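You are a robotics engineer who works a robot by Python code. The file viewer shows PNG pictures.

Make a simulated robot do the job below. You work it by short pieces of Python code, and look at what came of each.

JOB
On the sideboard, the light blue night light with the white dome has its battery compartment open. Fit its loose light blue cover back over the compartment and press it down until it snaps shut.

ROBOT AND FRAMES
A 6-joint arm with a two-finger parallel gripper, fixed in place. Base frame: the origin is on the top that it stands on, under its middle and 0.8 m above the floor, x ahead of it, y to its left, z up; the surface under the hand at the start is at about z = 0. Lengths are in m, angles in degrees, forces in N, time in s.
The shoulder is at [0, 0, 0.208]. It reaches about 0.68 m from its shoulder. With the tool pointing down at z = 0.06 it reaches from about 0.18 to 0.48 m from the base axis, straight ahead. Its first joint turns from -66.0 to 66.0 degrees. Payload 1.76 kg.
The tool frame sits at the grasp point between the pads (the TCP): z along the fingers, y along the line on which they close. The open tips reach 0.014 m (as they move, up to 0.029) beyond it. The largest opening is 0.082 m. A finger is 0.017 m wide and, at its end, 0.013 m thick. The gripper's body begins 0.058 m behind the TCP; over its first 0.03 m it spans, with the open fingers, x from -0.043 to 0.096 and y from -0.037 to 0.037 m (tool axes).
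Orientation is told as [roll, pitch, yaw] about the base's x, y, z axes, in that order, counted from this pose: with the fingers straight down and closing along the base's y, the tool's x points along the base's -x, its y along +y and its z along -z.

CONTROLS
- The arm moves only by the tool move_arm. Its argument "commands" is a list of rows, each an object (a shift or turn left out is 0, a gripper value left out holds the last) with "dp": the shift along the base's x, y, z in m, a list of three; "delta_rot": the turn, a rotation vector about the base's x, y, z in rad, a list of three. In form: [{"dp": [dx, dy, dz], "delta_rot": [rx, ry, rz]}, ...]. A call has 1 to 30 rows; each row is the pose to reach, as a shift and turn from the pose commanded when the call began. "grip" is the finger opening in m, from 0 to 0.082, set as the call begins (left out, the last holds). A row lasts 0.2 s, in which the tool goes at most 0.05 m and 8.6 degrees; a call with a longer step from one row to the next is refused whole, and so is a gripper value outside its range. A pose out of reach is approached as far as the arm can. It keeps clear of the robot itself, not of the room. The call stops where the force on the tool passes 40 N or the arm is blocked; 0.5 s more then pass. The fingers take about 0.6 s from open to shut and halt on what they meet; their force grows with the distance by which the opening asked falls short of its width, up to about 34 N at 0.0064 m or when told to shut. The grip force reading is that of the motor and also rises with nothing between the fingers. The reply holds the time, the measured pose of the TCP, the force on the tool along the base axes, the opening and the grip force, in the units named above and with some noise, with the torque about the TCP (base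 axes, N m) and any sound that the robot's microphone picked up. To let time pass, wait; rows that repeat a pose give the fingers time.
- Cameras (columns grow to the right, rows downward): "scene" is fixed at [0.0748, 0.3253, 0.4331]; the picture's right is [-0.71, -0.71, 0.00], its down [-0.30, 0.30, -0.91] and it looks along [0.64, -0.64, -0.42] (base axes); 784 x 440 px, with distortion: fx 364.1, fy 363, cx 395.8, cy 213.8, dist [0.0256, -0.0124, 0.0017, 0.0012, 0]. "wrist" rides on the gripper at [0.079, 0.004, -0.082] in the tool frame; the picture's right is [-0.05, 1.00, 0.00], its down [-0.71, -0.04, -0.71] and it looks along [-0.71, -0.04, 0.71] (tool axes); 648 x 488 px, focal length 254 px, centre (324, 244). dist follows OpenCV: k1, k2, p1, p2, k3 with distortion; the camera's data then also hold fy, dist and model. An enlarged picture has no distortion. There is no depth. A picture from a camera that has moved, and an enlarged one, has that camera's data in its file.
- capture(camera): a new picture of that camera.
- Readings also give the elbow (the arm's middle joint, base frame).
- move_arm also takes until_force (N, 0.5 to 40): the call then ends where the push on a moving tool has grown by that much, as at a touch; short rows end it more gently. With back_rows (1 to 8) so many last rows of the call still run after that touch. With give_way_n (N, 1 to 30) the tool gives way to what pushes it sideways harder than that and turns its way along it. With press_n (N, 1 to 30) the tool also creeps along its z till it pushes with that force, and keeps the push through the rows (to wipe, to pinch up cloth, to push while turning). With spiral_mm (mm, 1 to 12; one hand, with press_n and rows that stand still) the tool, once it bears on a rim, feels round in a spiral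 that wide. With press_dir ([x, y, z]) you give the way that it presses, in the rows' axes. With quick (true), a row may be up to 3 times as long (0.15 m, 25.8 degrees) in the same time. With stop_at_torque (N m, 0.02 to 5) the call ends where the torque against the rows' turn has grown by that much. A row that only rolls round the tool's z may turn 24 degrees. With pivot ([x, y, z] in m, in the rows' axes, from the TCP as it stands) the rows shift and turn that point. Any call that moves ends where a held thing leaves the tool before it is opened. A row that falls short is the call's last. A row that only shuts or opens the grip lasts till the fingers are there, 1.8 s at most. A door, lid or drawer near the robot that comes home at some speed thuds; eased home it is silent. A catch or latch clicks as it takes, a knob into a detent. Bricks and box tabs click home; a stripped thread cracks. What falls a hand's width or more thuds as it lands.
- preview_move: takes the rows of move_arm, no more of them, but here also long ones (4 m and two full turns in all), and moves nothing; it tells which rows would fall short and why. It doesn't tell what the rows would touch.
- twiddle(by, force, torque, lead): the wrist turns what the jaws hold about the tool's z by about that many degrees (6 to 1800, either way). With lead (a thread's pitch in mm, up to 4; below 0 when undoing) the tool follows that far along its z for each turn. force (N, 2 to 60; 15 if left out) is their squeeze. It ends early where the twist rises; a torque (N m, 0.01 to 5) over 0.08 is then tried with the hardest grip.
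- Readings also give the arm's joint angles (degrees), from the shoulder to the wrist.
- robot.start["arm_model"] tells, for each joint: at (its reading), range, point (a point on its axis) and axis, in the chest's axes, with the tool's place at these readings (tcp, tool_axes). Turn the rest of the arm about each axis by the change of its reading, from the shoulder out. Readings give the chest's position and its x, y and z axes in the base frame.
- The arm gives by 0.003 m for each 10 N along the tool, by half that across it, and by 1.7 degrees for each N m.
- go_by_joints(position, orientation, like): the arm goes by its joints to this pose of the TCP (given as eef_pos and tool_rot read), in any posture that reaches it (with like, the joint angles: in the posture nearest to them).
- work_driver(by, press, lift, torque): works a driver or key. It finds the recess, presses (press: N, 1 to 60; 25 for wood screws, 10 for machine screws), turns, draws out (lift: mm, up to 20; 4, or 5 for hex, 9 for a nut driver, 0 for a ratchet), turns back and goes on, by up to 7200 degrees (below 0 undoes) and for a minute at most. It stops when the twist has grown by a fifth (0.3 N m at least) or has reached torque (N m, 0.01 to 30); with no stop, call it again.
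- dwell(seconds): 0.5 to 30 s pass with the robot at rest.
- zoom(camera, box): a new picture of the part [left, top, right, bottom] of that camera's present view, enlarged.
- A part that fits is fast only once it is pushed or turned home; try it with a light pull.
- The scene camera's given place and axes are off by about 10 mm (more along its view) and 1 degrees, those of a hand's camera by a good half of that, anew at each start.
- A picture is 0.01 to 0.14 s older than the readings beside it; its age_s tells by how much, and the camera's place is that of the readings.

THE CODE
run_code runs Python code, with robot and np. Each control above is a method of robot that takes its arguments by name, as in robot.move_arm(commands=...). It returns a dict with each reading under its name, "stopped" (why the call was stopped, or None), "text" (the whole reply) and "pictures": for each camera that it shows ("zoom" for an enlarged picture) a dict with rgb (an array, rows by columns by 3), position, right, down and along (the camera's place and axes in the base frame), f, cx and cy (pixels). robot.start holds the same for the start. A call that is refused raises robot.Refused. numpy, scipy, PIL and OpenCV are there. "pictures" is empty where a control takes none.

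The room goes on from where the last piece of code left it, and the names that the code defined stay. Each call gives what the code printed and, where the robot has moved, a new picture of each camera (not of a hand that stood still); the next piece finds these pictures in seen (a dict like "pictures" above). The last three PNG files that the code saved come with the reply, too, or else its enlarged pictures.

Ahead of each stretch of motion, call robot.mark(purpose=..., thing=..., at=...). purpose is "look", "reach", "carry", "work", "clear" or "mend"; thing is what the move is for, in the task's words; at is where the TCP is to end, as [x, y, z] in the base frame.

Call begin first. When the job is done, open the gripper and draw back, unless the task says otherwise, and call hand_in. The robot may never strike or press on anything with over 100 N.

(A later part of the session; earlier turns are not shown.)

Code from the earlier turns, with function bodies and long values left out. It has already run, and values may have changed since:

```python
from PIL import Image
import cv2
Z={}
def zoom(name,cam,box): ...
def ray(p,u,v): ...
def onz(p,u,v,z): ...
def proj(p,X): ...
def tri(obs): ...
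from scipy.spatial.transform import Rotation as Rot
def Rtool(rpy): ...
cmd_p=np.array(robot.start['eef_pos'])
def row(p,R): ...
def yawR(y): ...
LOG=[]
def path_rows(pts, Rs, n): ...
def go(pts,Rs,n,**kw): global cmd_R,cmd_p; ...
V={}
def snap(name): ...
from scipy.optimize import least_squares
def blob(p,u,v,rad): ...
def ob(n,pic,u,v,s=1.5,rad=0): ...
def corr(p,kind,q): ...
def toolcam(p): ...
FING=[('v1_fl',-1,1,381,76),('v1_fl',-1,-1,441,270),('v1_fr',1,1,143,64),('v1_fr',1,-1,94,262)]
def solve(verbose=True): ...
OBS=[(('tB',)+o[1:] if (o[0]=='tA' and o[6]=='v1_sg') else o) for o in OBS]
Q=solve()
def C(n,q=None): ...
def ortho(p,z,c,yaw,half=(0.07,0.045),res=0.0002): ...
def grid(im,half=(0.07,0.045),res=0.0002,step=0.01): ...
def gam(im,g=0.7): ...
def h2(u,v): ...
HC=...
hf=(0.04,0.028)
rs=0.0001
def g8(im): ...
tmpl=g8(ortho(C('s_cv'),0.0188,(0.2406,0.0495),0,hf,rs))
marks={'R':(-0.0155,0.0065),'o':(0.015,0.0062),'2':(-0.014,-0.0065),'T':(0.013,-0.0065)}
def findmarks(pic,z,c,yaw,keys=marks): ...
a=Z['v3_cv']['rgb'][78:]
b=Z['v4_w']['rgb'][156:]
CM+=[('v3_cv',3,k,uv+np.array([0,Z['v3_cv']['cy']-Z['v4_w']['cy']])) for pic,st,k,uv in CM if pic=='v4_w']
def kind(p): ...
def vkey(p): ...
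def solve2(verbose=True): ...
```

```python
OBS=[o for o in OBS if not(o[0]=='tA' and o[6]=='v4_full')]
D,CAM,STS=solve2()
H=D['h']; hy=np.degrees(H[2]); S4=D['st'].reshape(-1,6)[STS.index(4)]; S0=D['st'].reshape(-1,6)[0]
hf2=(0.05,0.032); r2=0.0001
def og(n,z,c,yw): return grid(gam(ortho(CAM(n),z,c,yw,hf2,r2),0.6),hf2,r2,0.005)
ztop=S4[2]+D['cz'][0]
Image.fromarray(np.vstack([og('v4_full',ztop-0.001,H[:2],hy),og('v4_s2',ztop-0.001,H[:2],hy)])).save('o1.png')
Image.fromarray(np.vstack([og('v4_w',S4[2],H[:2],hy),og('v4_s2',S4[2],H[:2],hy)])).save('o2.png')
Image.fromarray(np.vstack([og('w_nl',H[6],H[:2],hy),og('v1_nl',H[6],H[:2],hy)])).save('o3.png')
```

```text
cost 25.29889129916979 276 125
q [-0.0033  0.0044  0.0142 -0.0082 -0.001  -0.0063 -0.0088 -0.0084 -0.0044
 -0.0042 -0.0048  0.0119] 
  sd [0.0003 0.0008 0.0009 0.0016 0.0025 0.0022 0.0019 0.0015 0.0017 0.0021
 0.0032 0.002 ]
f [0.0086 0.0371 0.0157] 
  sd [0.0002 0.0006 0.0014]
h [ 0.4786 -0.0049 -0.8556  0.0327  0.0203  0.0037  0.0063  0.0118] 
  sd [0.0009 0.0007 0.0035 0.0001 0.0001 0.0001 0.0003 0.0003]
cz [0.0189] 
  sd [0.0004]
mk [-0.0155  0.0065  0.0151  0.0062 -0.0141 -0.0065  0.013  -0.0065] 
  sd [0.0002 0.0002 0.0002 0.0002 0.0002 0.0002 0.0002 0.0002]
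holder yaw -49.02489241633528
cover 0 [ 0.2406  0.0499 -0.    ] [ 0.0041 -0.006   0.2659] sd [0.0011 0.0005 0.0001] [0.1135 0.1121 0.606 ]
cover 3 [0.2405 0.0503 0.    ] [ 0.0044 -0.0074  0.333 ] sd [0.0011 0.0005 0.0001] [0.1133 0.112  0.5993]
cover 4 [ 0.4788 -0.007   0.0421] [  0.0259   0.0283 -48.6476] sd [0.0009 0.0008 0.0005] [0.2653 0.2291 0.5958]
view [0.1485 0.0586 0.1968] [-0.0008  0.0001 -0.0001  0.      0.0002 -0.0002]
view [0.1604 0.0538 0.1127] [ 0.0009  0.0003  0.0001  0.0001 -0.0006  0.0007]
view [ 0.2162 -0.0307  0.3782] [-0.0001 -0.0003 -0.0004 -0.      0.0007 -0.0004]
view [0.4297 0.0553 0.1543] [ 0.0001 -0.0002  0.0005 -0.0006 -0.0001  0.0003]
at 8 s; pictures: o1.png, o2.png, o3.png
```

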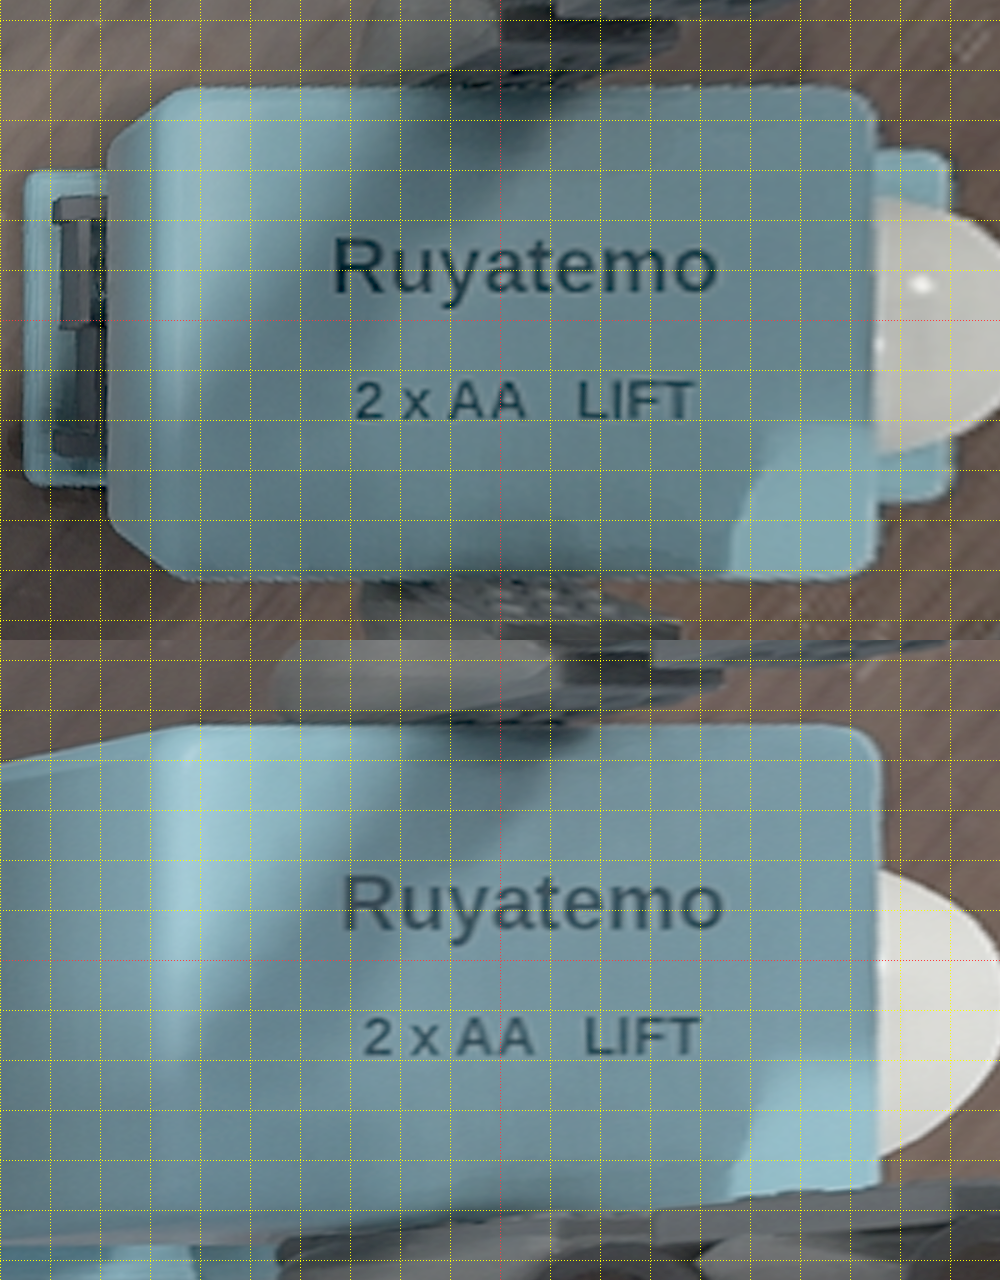

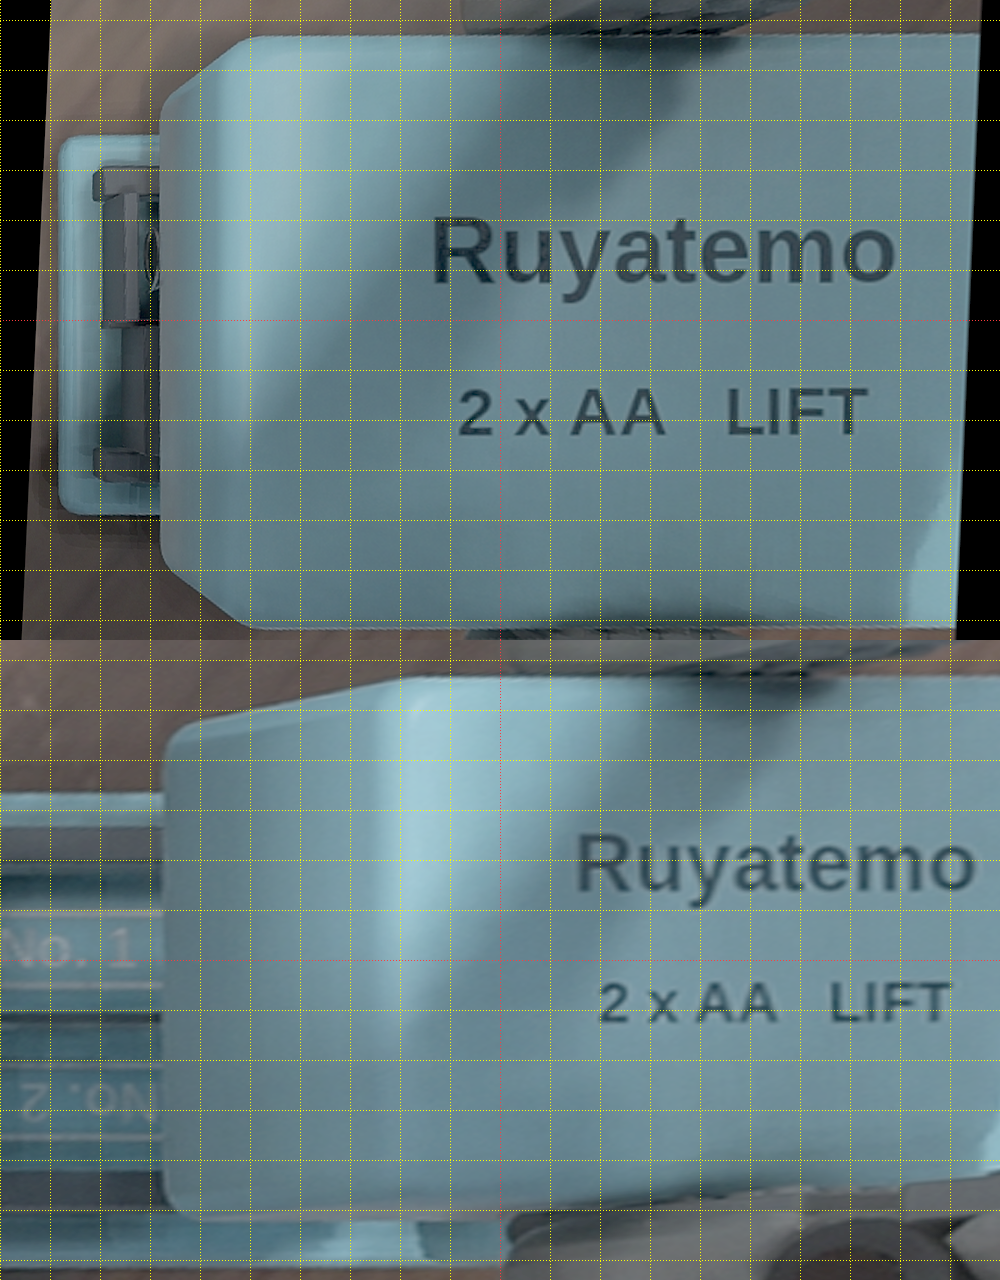

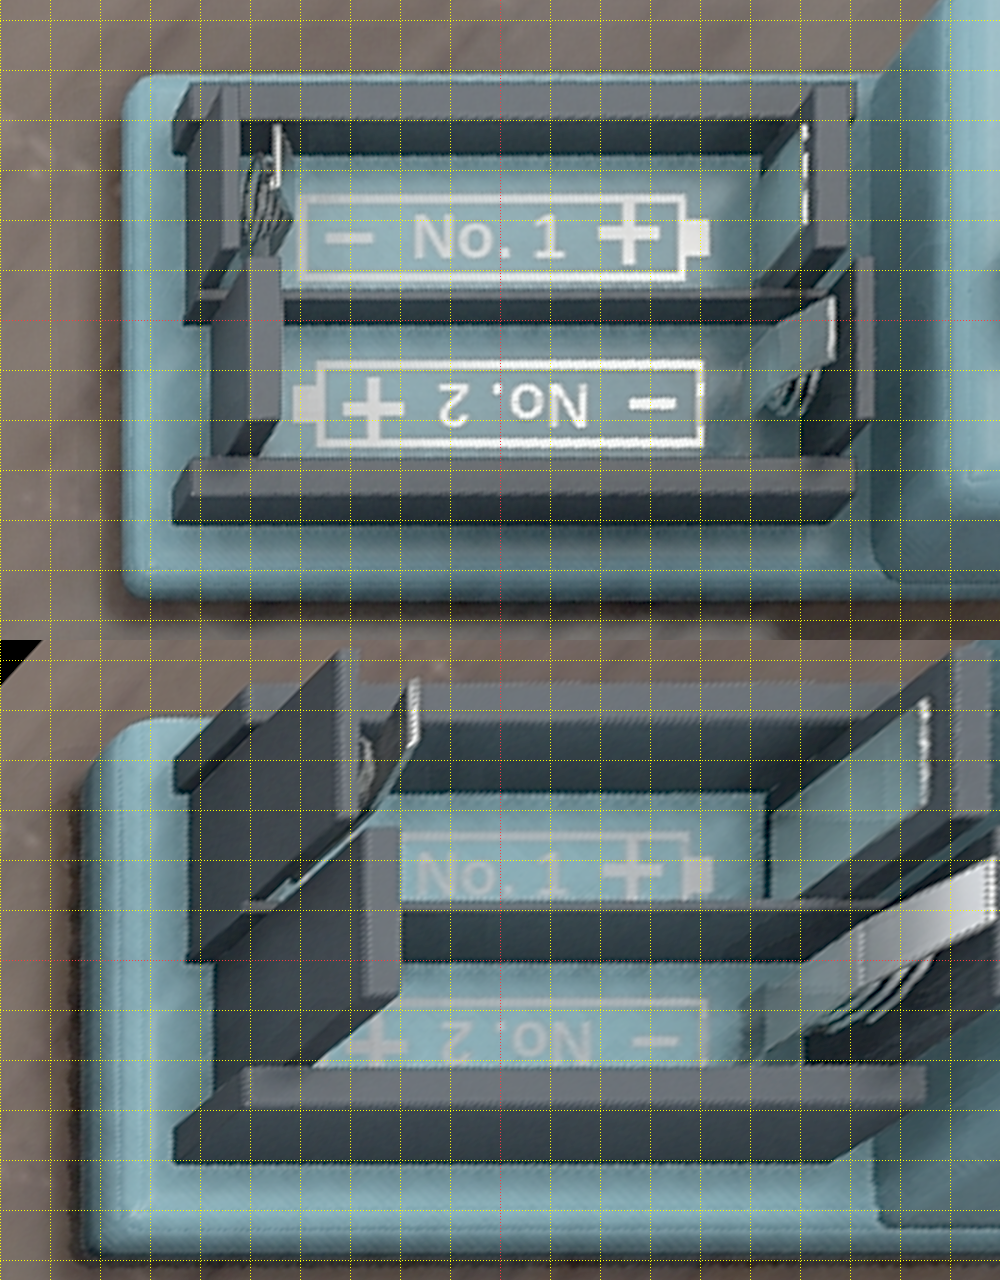

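```python
ea=np.array([np.cos(H[2]),np.sin(H[2]),0]); eb=np.array([-ea[1],ea[0],0])
P=cmd_p-0.0019*ea+0.0013*eb; P[2]=0.055; print(P)
robot.mark(purpose='carry',thing='light blue cover',at=[float(P[0]),float(P[1]),0.036])
r=go([P],[yawR(-49)],4)
snap('v5')
zoom('v5_w','wrist',[205,60,455,248]); zoom('v5_s2','scene',[315,258,445,332]); zoom('v5_n','wrist',[262,40,402,145])
```

```text
[ 0.4782 -0.0051  0.055 ]
time: 9.2
eef_pos: [0.4777, -0.0053, 0.0544]
tool_rot: [-0.1, 0.2, -49.0]
contact_force: [0.2, 0.8, -0.5]
torque: [-0.02, 0.01, -0.02]
gripper_width: 0.0503
gripper_force: 26.9
joint angles: [0.7, 72.6, 0.0, 23.9, -0.7, 83.5, 49.0]
elbow: [0.2268, -0.0029, 0.2539]
joints allow a turn about the tool's z of: [140.0, -240.0]
chest position: [0.0007, -0.0014, 0.2088]
chest axes: [[1.0, 0.0, 0.0], [0.0, 1.0, 0.0], [0.0, 0.0, 1.0]]
v5 {'stopped': None, 'taken': ''}
{'position': array([0.4303, 0.0567, 0.1358]), 'right': array([ 0.7884,  0.6152, -0.0002]), 'down': array([ 0.436 , -0.5585,  0.7057]), 'along': array([ 0.434 , -0.5565, -0.7085]), 'f': 254.5, 'cx': 324.0, 'cy': 244.0, 'age_s': 0.02}
v5_w (488, 648, 3) 659.7 308.4 477.3
v5_s2 (443, 784, 3) 2186.1 487.0 -265.7
v5_n (488, 648, 3) 1178.0 287.0 945.2
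at 9 s; pictures: scene, wrist, v5_w.png, v5_s2.png, v5_n.png
```

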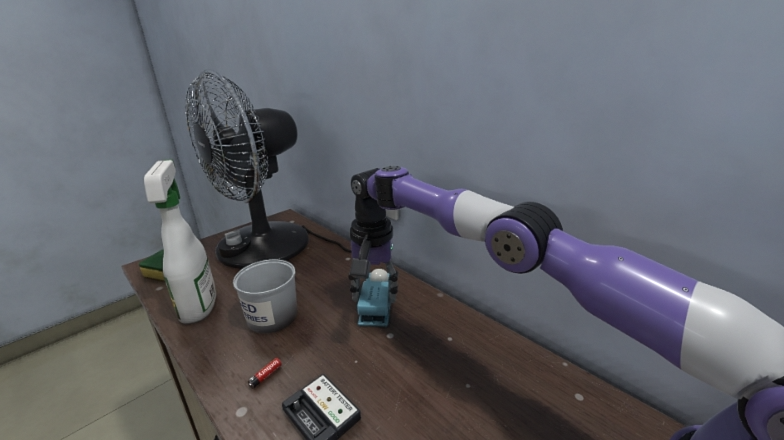

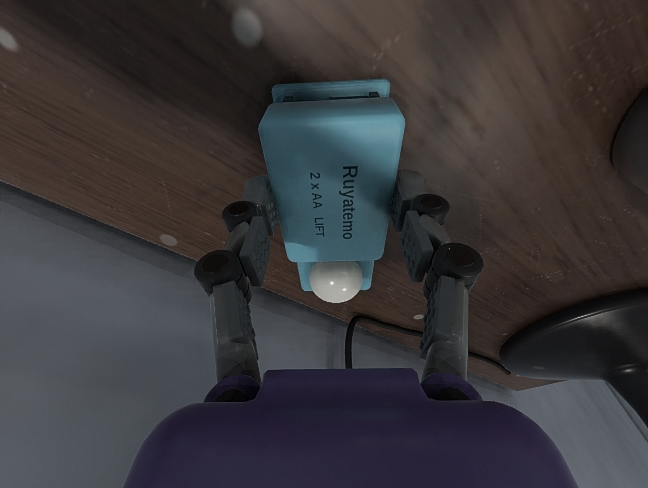

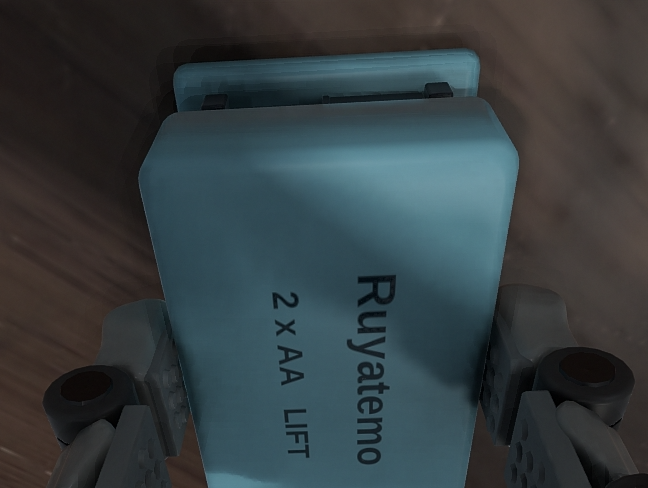

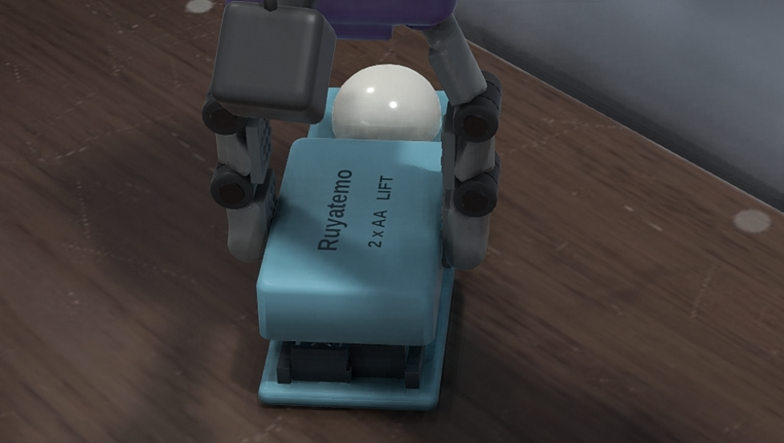

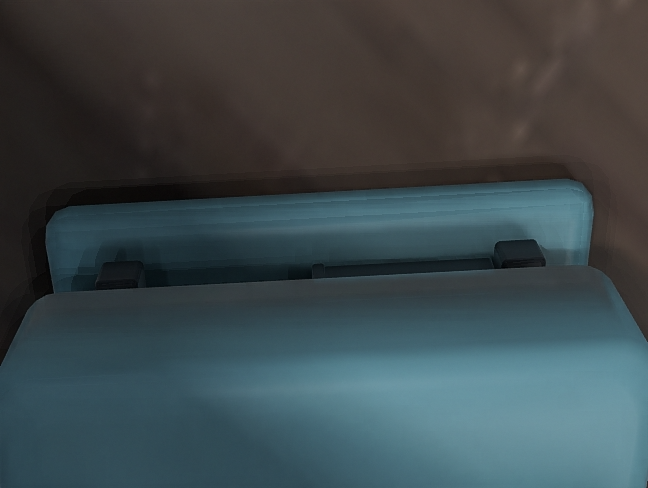

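```python
Z['v5_full']=V['v5']['wrist']
def x2(u,v): return (2*(u+.5)-.5,2*(v+.5)-.5)
HC=[h for h in HC if h[0]!='v5_n']+[('v5_n',-1,-1,0,0,*x2(102.5,262.5)),('v5_n',-1,-1,0,1,*x2(95.5,282)),('v5_n',-1,1,0,0,*x2(537,239.5)),('v5_n',-1,1,0,1,*x2(546,257.5))]
OBS=[o for o in OBS if o[6]!='v5_full']
ob('tC','v5_full',168,240,.4,13); ob('tG','v5_full',418,317,.4,8); ob('tA','v5_full',247,27,1,26)
CM=[c for c in CM if c[1]!=5]
for pic in ('v5_w','v5_s2'):
    for k,uv in findmarks(pic,.043,(.4785,-.0055),-49).items(): CM.append((pic,5,k,uv))
D,CAM,STS=solve2()
H=D['h']; hy=np.degrees(H[2]); S5=D['st'].reshape(-1,6)[STS.index(5)]
d=S5[:3]-[H[0],H[1],H[6]]; print('offset a,b,z',d@ea,d@eb,d[2])
Image.fromarray(np.vstack([og('v5_full',S5[2]+D['cz'][0],H[:2],hy),og('v5_s2',S5[2],H[:2],hy)])).save('o1.png')
```

```text
v5_w R 0.97 -16 6
v5_w o 0.97 -22 6
v5_w 2 0.97 -17 8
v5_w T 0.97 -22 9
v5_s2 R 0.98 2 -11
v5_s2 o 0.98 2 -10
v5_s2 2 0.97 1 -11
v5_s2 T 0.97 2 -10
cost 59.08120037455364 314 137
q [-0.0033  0.0047  0.014  -0.0082 -0.0009 -0.0066 -0.009  -0.0088 -0.0048
 -0.0042 -0.0049  0.012 ] 
  sd [0.0003 0.0007 0.0009 0.0015 0.0024 0.0022 0.0019 0.0014 0.0017 0.002
 0.0031 0.0019]
f [0.0086 0.037  0.0152] 
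  sd [0.0002 0.0006 0.0013]
h [ 0.479  -0.005  -0.8549  0.0327  0.0203  0.0038  0.0063  0.0119] 
  sd [0.0008 0.0007 0.0033 0.0001 0.0001 0.0001 0.0003 0.0002]
cz [0.019] 
  sd [0.0004]
mk [-0.0155  0.0065  0.0151  0.0062 -0.0141 -0.0065  0.013  -0.0065] 
  sd [0.0002 0.0002 0.0002 0.0002 0.0002 0.0002 0.0002 0.0002]
holder yaw -48.981233964610475
cover 0 [ 0.2407  0.0499 -0.    ] [ 0.0029 -0.0101  0.2792] sd [0.001  0.0005 0.0001] [0.1134 0.112  0.6045]
cover 3 [0.2406 0.0503 0.    ] [ 0.0029 -0.0074  0.359 ] sd [0.001  0.0005 0.0001] [0.1132 0.1118 0.5984]
cover 4 [ 0.4792 -0.0071  0.0421] [  0.0168   0.0168 -48.6488] sd [0.0008 0.0008 0.0005] [0.2641 0.2252 0.5944]
cover 5 [ 0.4789 -0.0054  0.024 ] [  0.0405   0.0602 -48.7122] sd [0.0008 0.0008 0.0005] [0.2653 0.2267 0.5953]
view [0.1485 0.0586 0.1968] [-0.0009  0.0001 -0.0002  0.0001  0.0004 -0.0004]
view [0.1604 0.0538 0.1127] [ 0.0009  0.0004 -0.0002  0.0001 -0.0004  0.0007]
view [ 0.2162 -0.0307  0.3782] [-0.0001 -0.0003 -0.0003 -0.      0.0007 -0.0007]
view [0.4297 0.0553 0.1543] [ 0.0004 -0.0002  0.0003 -0.0004 -0.0002  0.0001]
view [0.4303 0.0567 0.1358] [-0.0004 -0.0001  0.0007 -0.0006  0.      0.0007]
res ('tA', 'v5_full') [-7.2 11.1]
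offset a,b,z 0.00025994732847131445 -0.00036153317432370704 0.017630458588088087
at 9 s; pictures: o1.png
```

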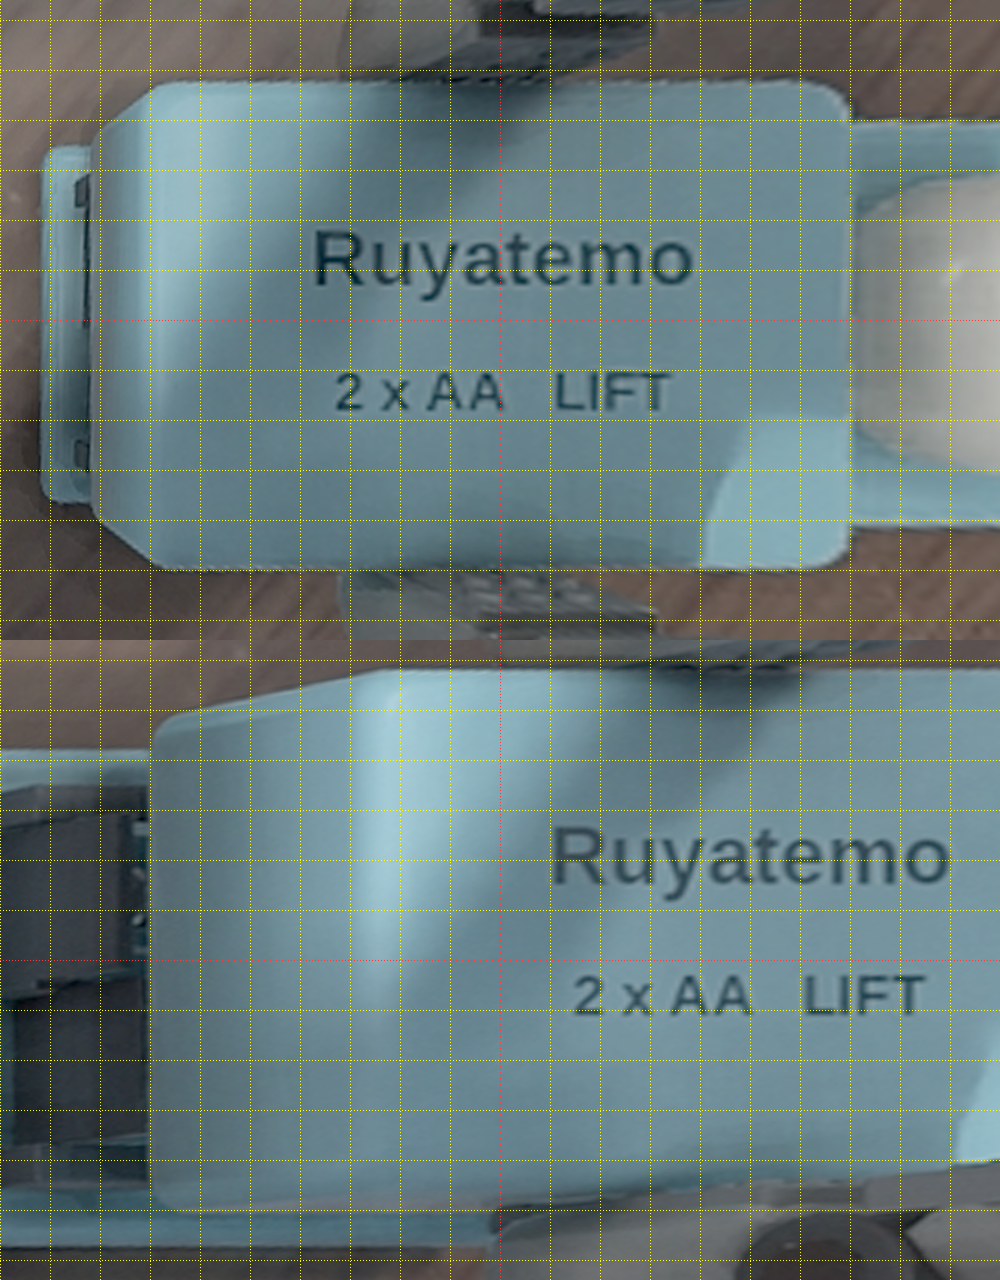

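```python
names=sorted({o[0] for o in OBS}); XA=D['X'].reshape(-1,3)[names.index('tA')]
print([o[3:5] for o in OBS if o[0]=='tA' and o[6]=='v5_full'], proj(CAM('v5_full'),XA), proj(CAM('v4_full'),XA))
```

```text
[(np.float64(254.98827292110875), np.float64(15.974413646055437))] [[247.7716  27.0415]] [[257.8353  17.6791]]
at 9 s; pictures: none, as the robot has not moved
```

```python
P=cmd_p-0.0003*ea+0.0005*eb
robot.mark(purpose='work',thing='light blue cover',at=[float(P[0]),float(P[1]),0.036])
rows=[row([P[0],P[1],z],yawR(-49)) for z in (0.052,0.048,0.0445,0.0415,0.039,0.037,0.0355,0.034)]
r=robot.move_arm(commands=rows,until_force=7); print(r['text']); LOG.append(r)
snap('v6')
zoom('v6_w','wrist',[205,60,455,248]); zoom('v6_s2','scene',[315,258,445,332])
```

```text
time: 11.6
eef_pos: [0.4811, -0.0052, 0.0368]
tool_rot: [-0.2, 0.1, -49.0]
contact_force: [0.3, -0.4, 0.8]
torque: [-0.09, 0.0, 0.0]
gripper_width: 0.0503
gripper_force: 26.5
joint angles: [0.5, 74.4, 0.0, 24.5, 0.3, 81.1, 48.2]
elbow: [0.23, -0.0038, 0.2447]
joints allow a turn about the tool's z of: [140.0, -240.0]
chest position: [0.0007, -0.0014, 0.2088]
chest axes: [[1.0, 0.0, 0.0], [0.0, 1.0, 0.0], [0.0, 0.0, 1.0]]
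heard: snap
stopped in row 8: the force on the tool changed by as much as was asked; the commanded pose now lies on the row's line, as far along as the tool got
v6 {'stopped': None, 'taken': ''}
{'position': array([0.4304, 0.0569, 0.1192]), 'right': array([ 0.788 ,  0.6157, -0.0021]), 'down': array([ 0.4366, -0.5564,  0.7069]), 'along': array([ 0.434 , -0.5579, -0.7072]), 'f': 254.5, 'cx': 324.0, 'cy': 244.0, 'age_s': 0.033}
v6_w (488, 648, 3) 659.7 308.4 477.3
v6_s2 (443, 784, 3) 2186.1 487.0 -265.7
at 12 s; pictures: scene, wrist, v6_w.png, v6_s2.png
```

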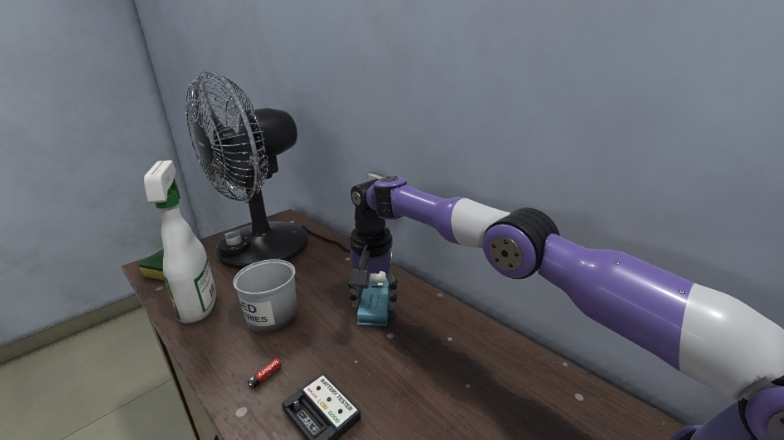

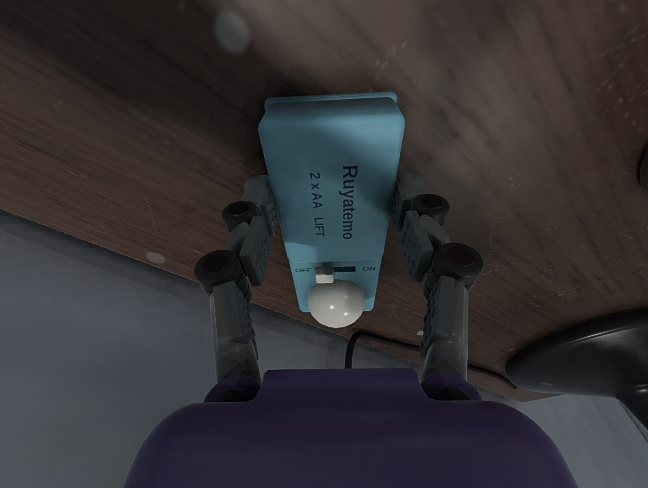

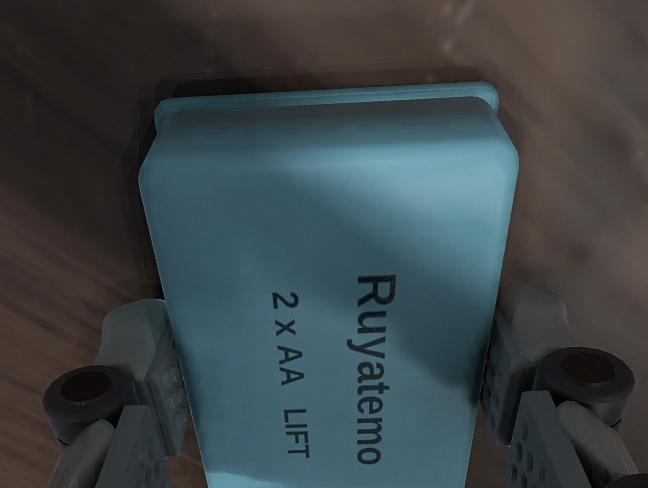

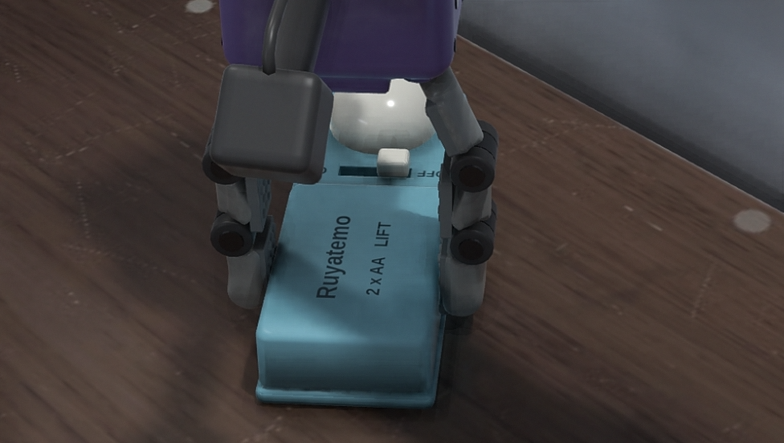

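```python
Z['v6_full']=V['v6']['wrist']
OBS=[o for o in OBS if not(o[0]=='tA' and o[6]=='v5_full')]
ob('tC','v6_full',155,257,.4,14); ob('tA','v6_full',232,31,1.5)
CM=[c for c in CM if c[1]!=6]
for pic in ('v6_w','v6_s2'):
    for k,uv in findmarks(pic,.0255,(.4795,-.0045),-49).items(): CM.append((pic,6,k,uv))
D,CAM,STS=solve2(False)
H=D['h']; S6=D['st'].reshape(-1,6)[STS.index(6)]
d=S6[:3]-[H[0],H[1],H[6]]; print('offset a,b,z',d@ea,d@eb,d[2],np.degrees(S6[3:]))
zoom('v6_n','wrist',[250,70,415,194]); zoom('v6_f','wrist',[280,235,392,319]); zoom('v6_s3','scene',[340,292,410,332])
for n in ('v6_n','v6_f','v6_s3'): Image.fromarray(gam(Z[n]['rgb'],0.65)).save(n+'.png')
```

```text
v6_w R 0.98 -9 -7
v6_w o 0.98 -11 -6
v6_w 2 0.99 -9 -6
v6_w T 0.97 -11 -6
v6_s2 R 0.98 7 -13
v6_s2 o 0.98 8 -12
v6_s2 2 0.98 7 -13
v6_s2 T 0.97 8 -12
offset a,b,z 0.0006094269188307154 0.0008257043388842808 0.00021438732943095899 [ -0.0083  -0.0049 -48.7286]
v6_n (488, 648, 3) 999.5 290.6 683.9
v6_f (488, 648, 3) 1472.5 254.6 53.1
v6_s3 (443, 784, 3) 4048.3 623.2 -869.6
at 12 s; pictures: v6_n.png, v6_f.png, v6_s3.png
```

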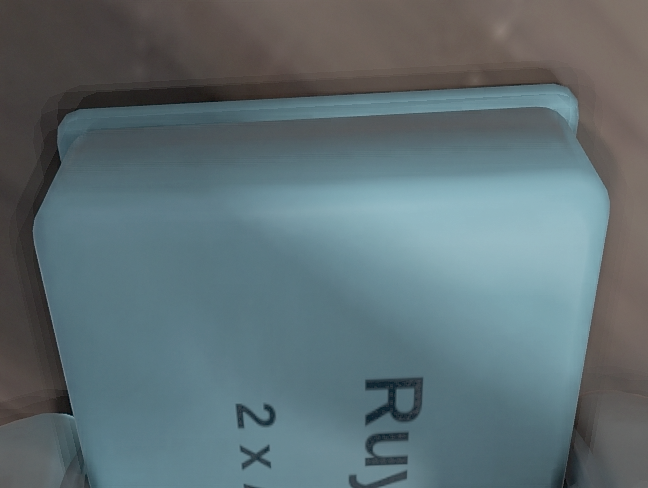

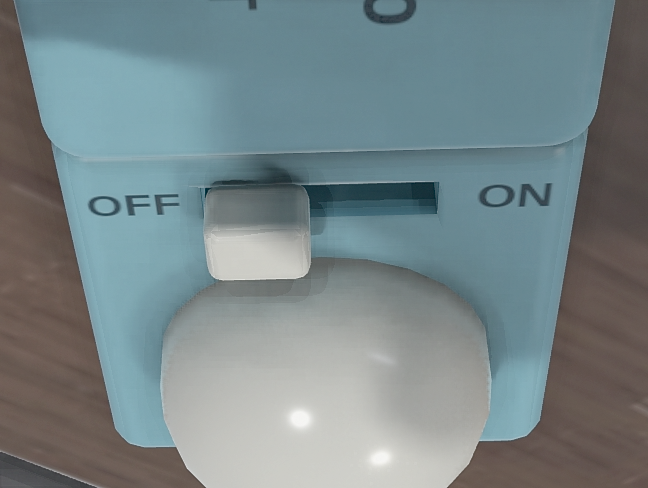

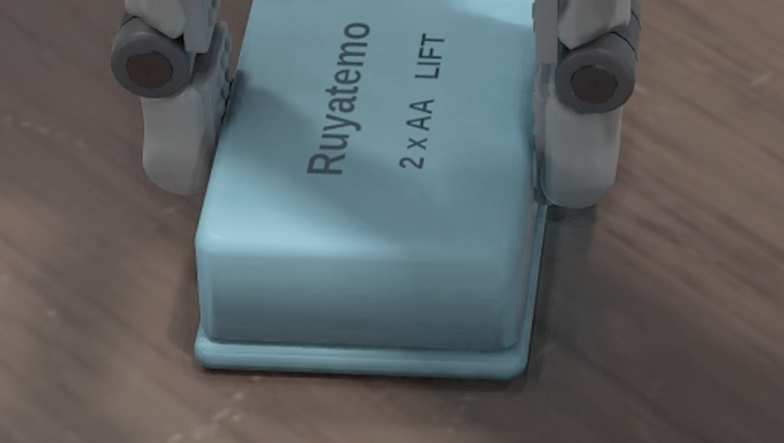

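```python
cmd_p=np.array([P[0],P[1],0.037]); cmd_R=yawR(-49)
robot.mark(purpose='clear',thing='light blue cover',at=[0.43,0.0,0.15])
r=robot.move_arm(commands=[{'dp':[0,0,0]}],grip=0.072); print(r['gripper_width'],r['contact_force'],r['stopped'])
if r['gripper_width']>0.065:
    r=go([[P[0]-0.002,P[1],0.08],[0.43,0.0,0.15]],[yawR(-49),yawR(-49)],7)
zoom('e_s','scene',[315,258,445,332]); zoom('e_w','wrist',[250,90,420,260])
```

```text
0.072 [-0.3, -1.8, 0.7] None
time: 14.0
eef_pos: [0.4313, 0.0015, 0.1509]
tool_rot: [0.0, -0.1, -49.0]
contact_force: [-0.2, -0.1, 0.2]
torque: [-0.02, 0.01, -0.05]
gripper_width: 0.072
gripper_force: 0.1
joint angles: [-0.3, 44.6, 0.0, 53.3, 0.5, 82.0, 48.8]
elbow: [0.1796, -0.0003, 0.356]
joints allow a turn about the tool's z of: [120.0, -220.0]
chest position: [0.0007, -0.0014, 0.2088]
chest axes: [[1.0, 0.0, 0.0], [0.0, 1.0, 0.0], [0.0, 0.0, 1.0]]
e_s (443, 784, 3) 2186.1 487.0 -265.7
e_w (488, 648, 3) 730.6 292.4 442.1
at 14 s; pictures: scene, wrist, e_s.png, e_w.png
```

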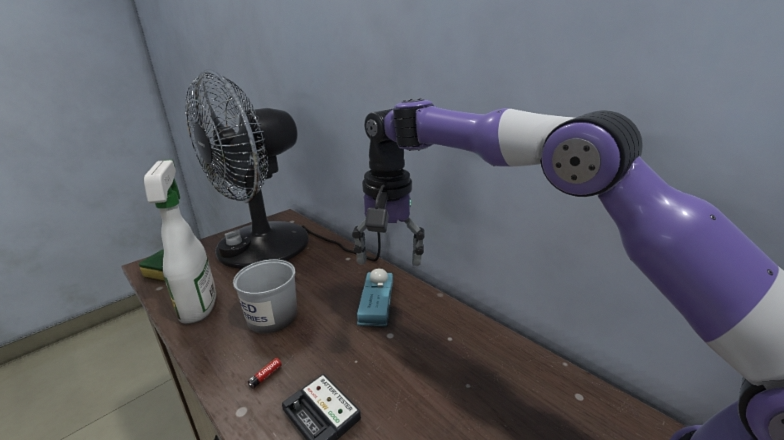

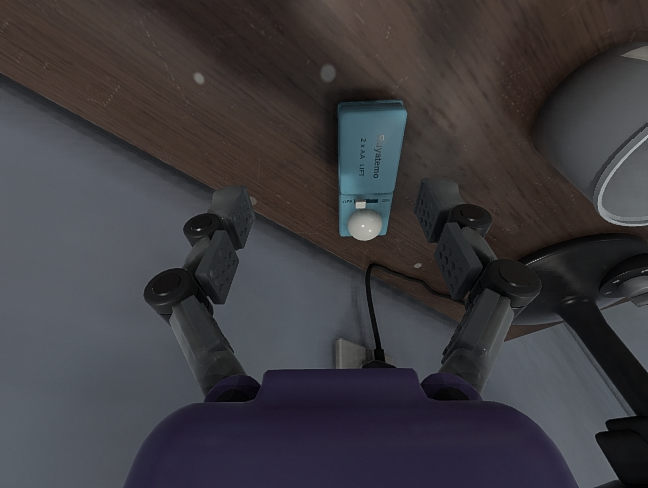

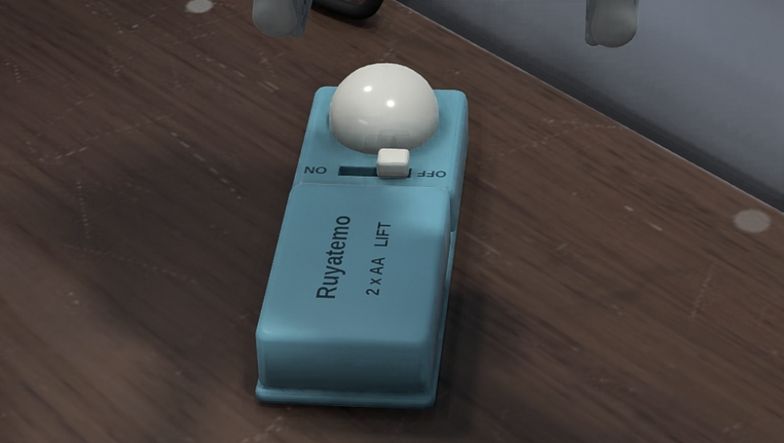

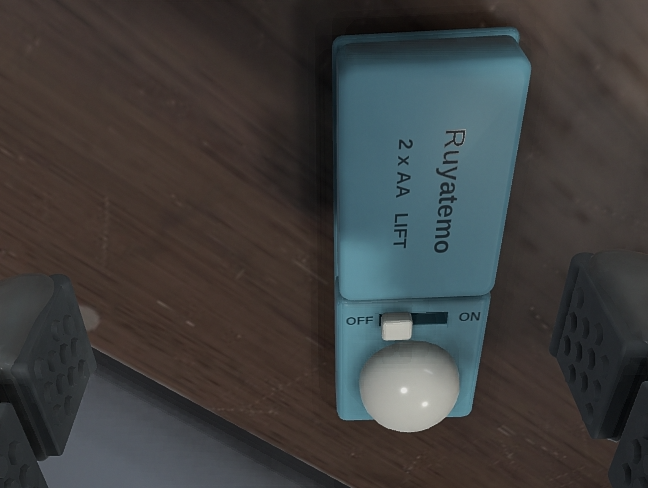

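Request:
hand_in()

```text
Handed in.
```

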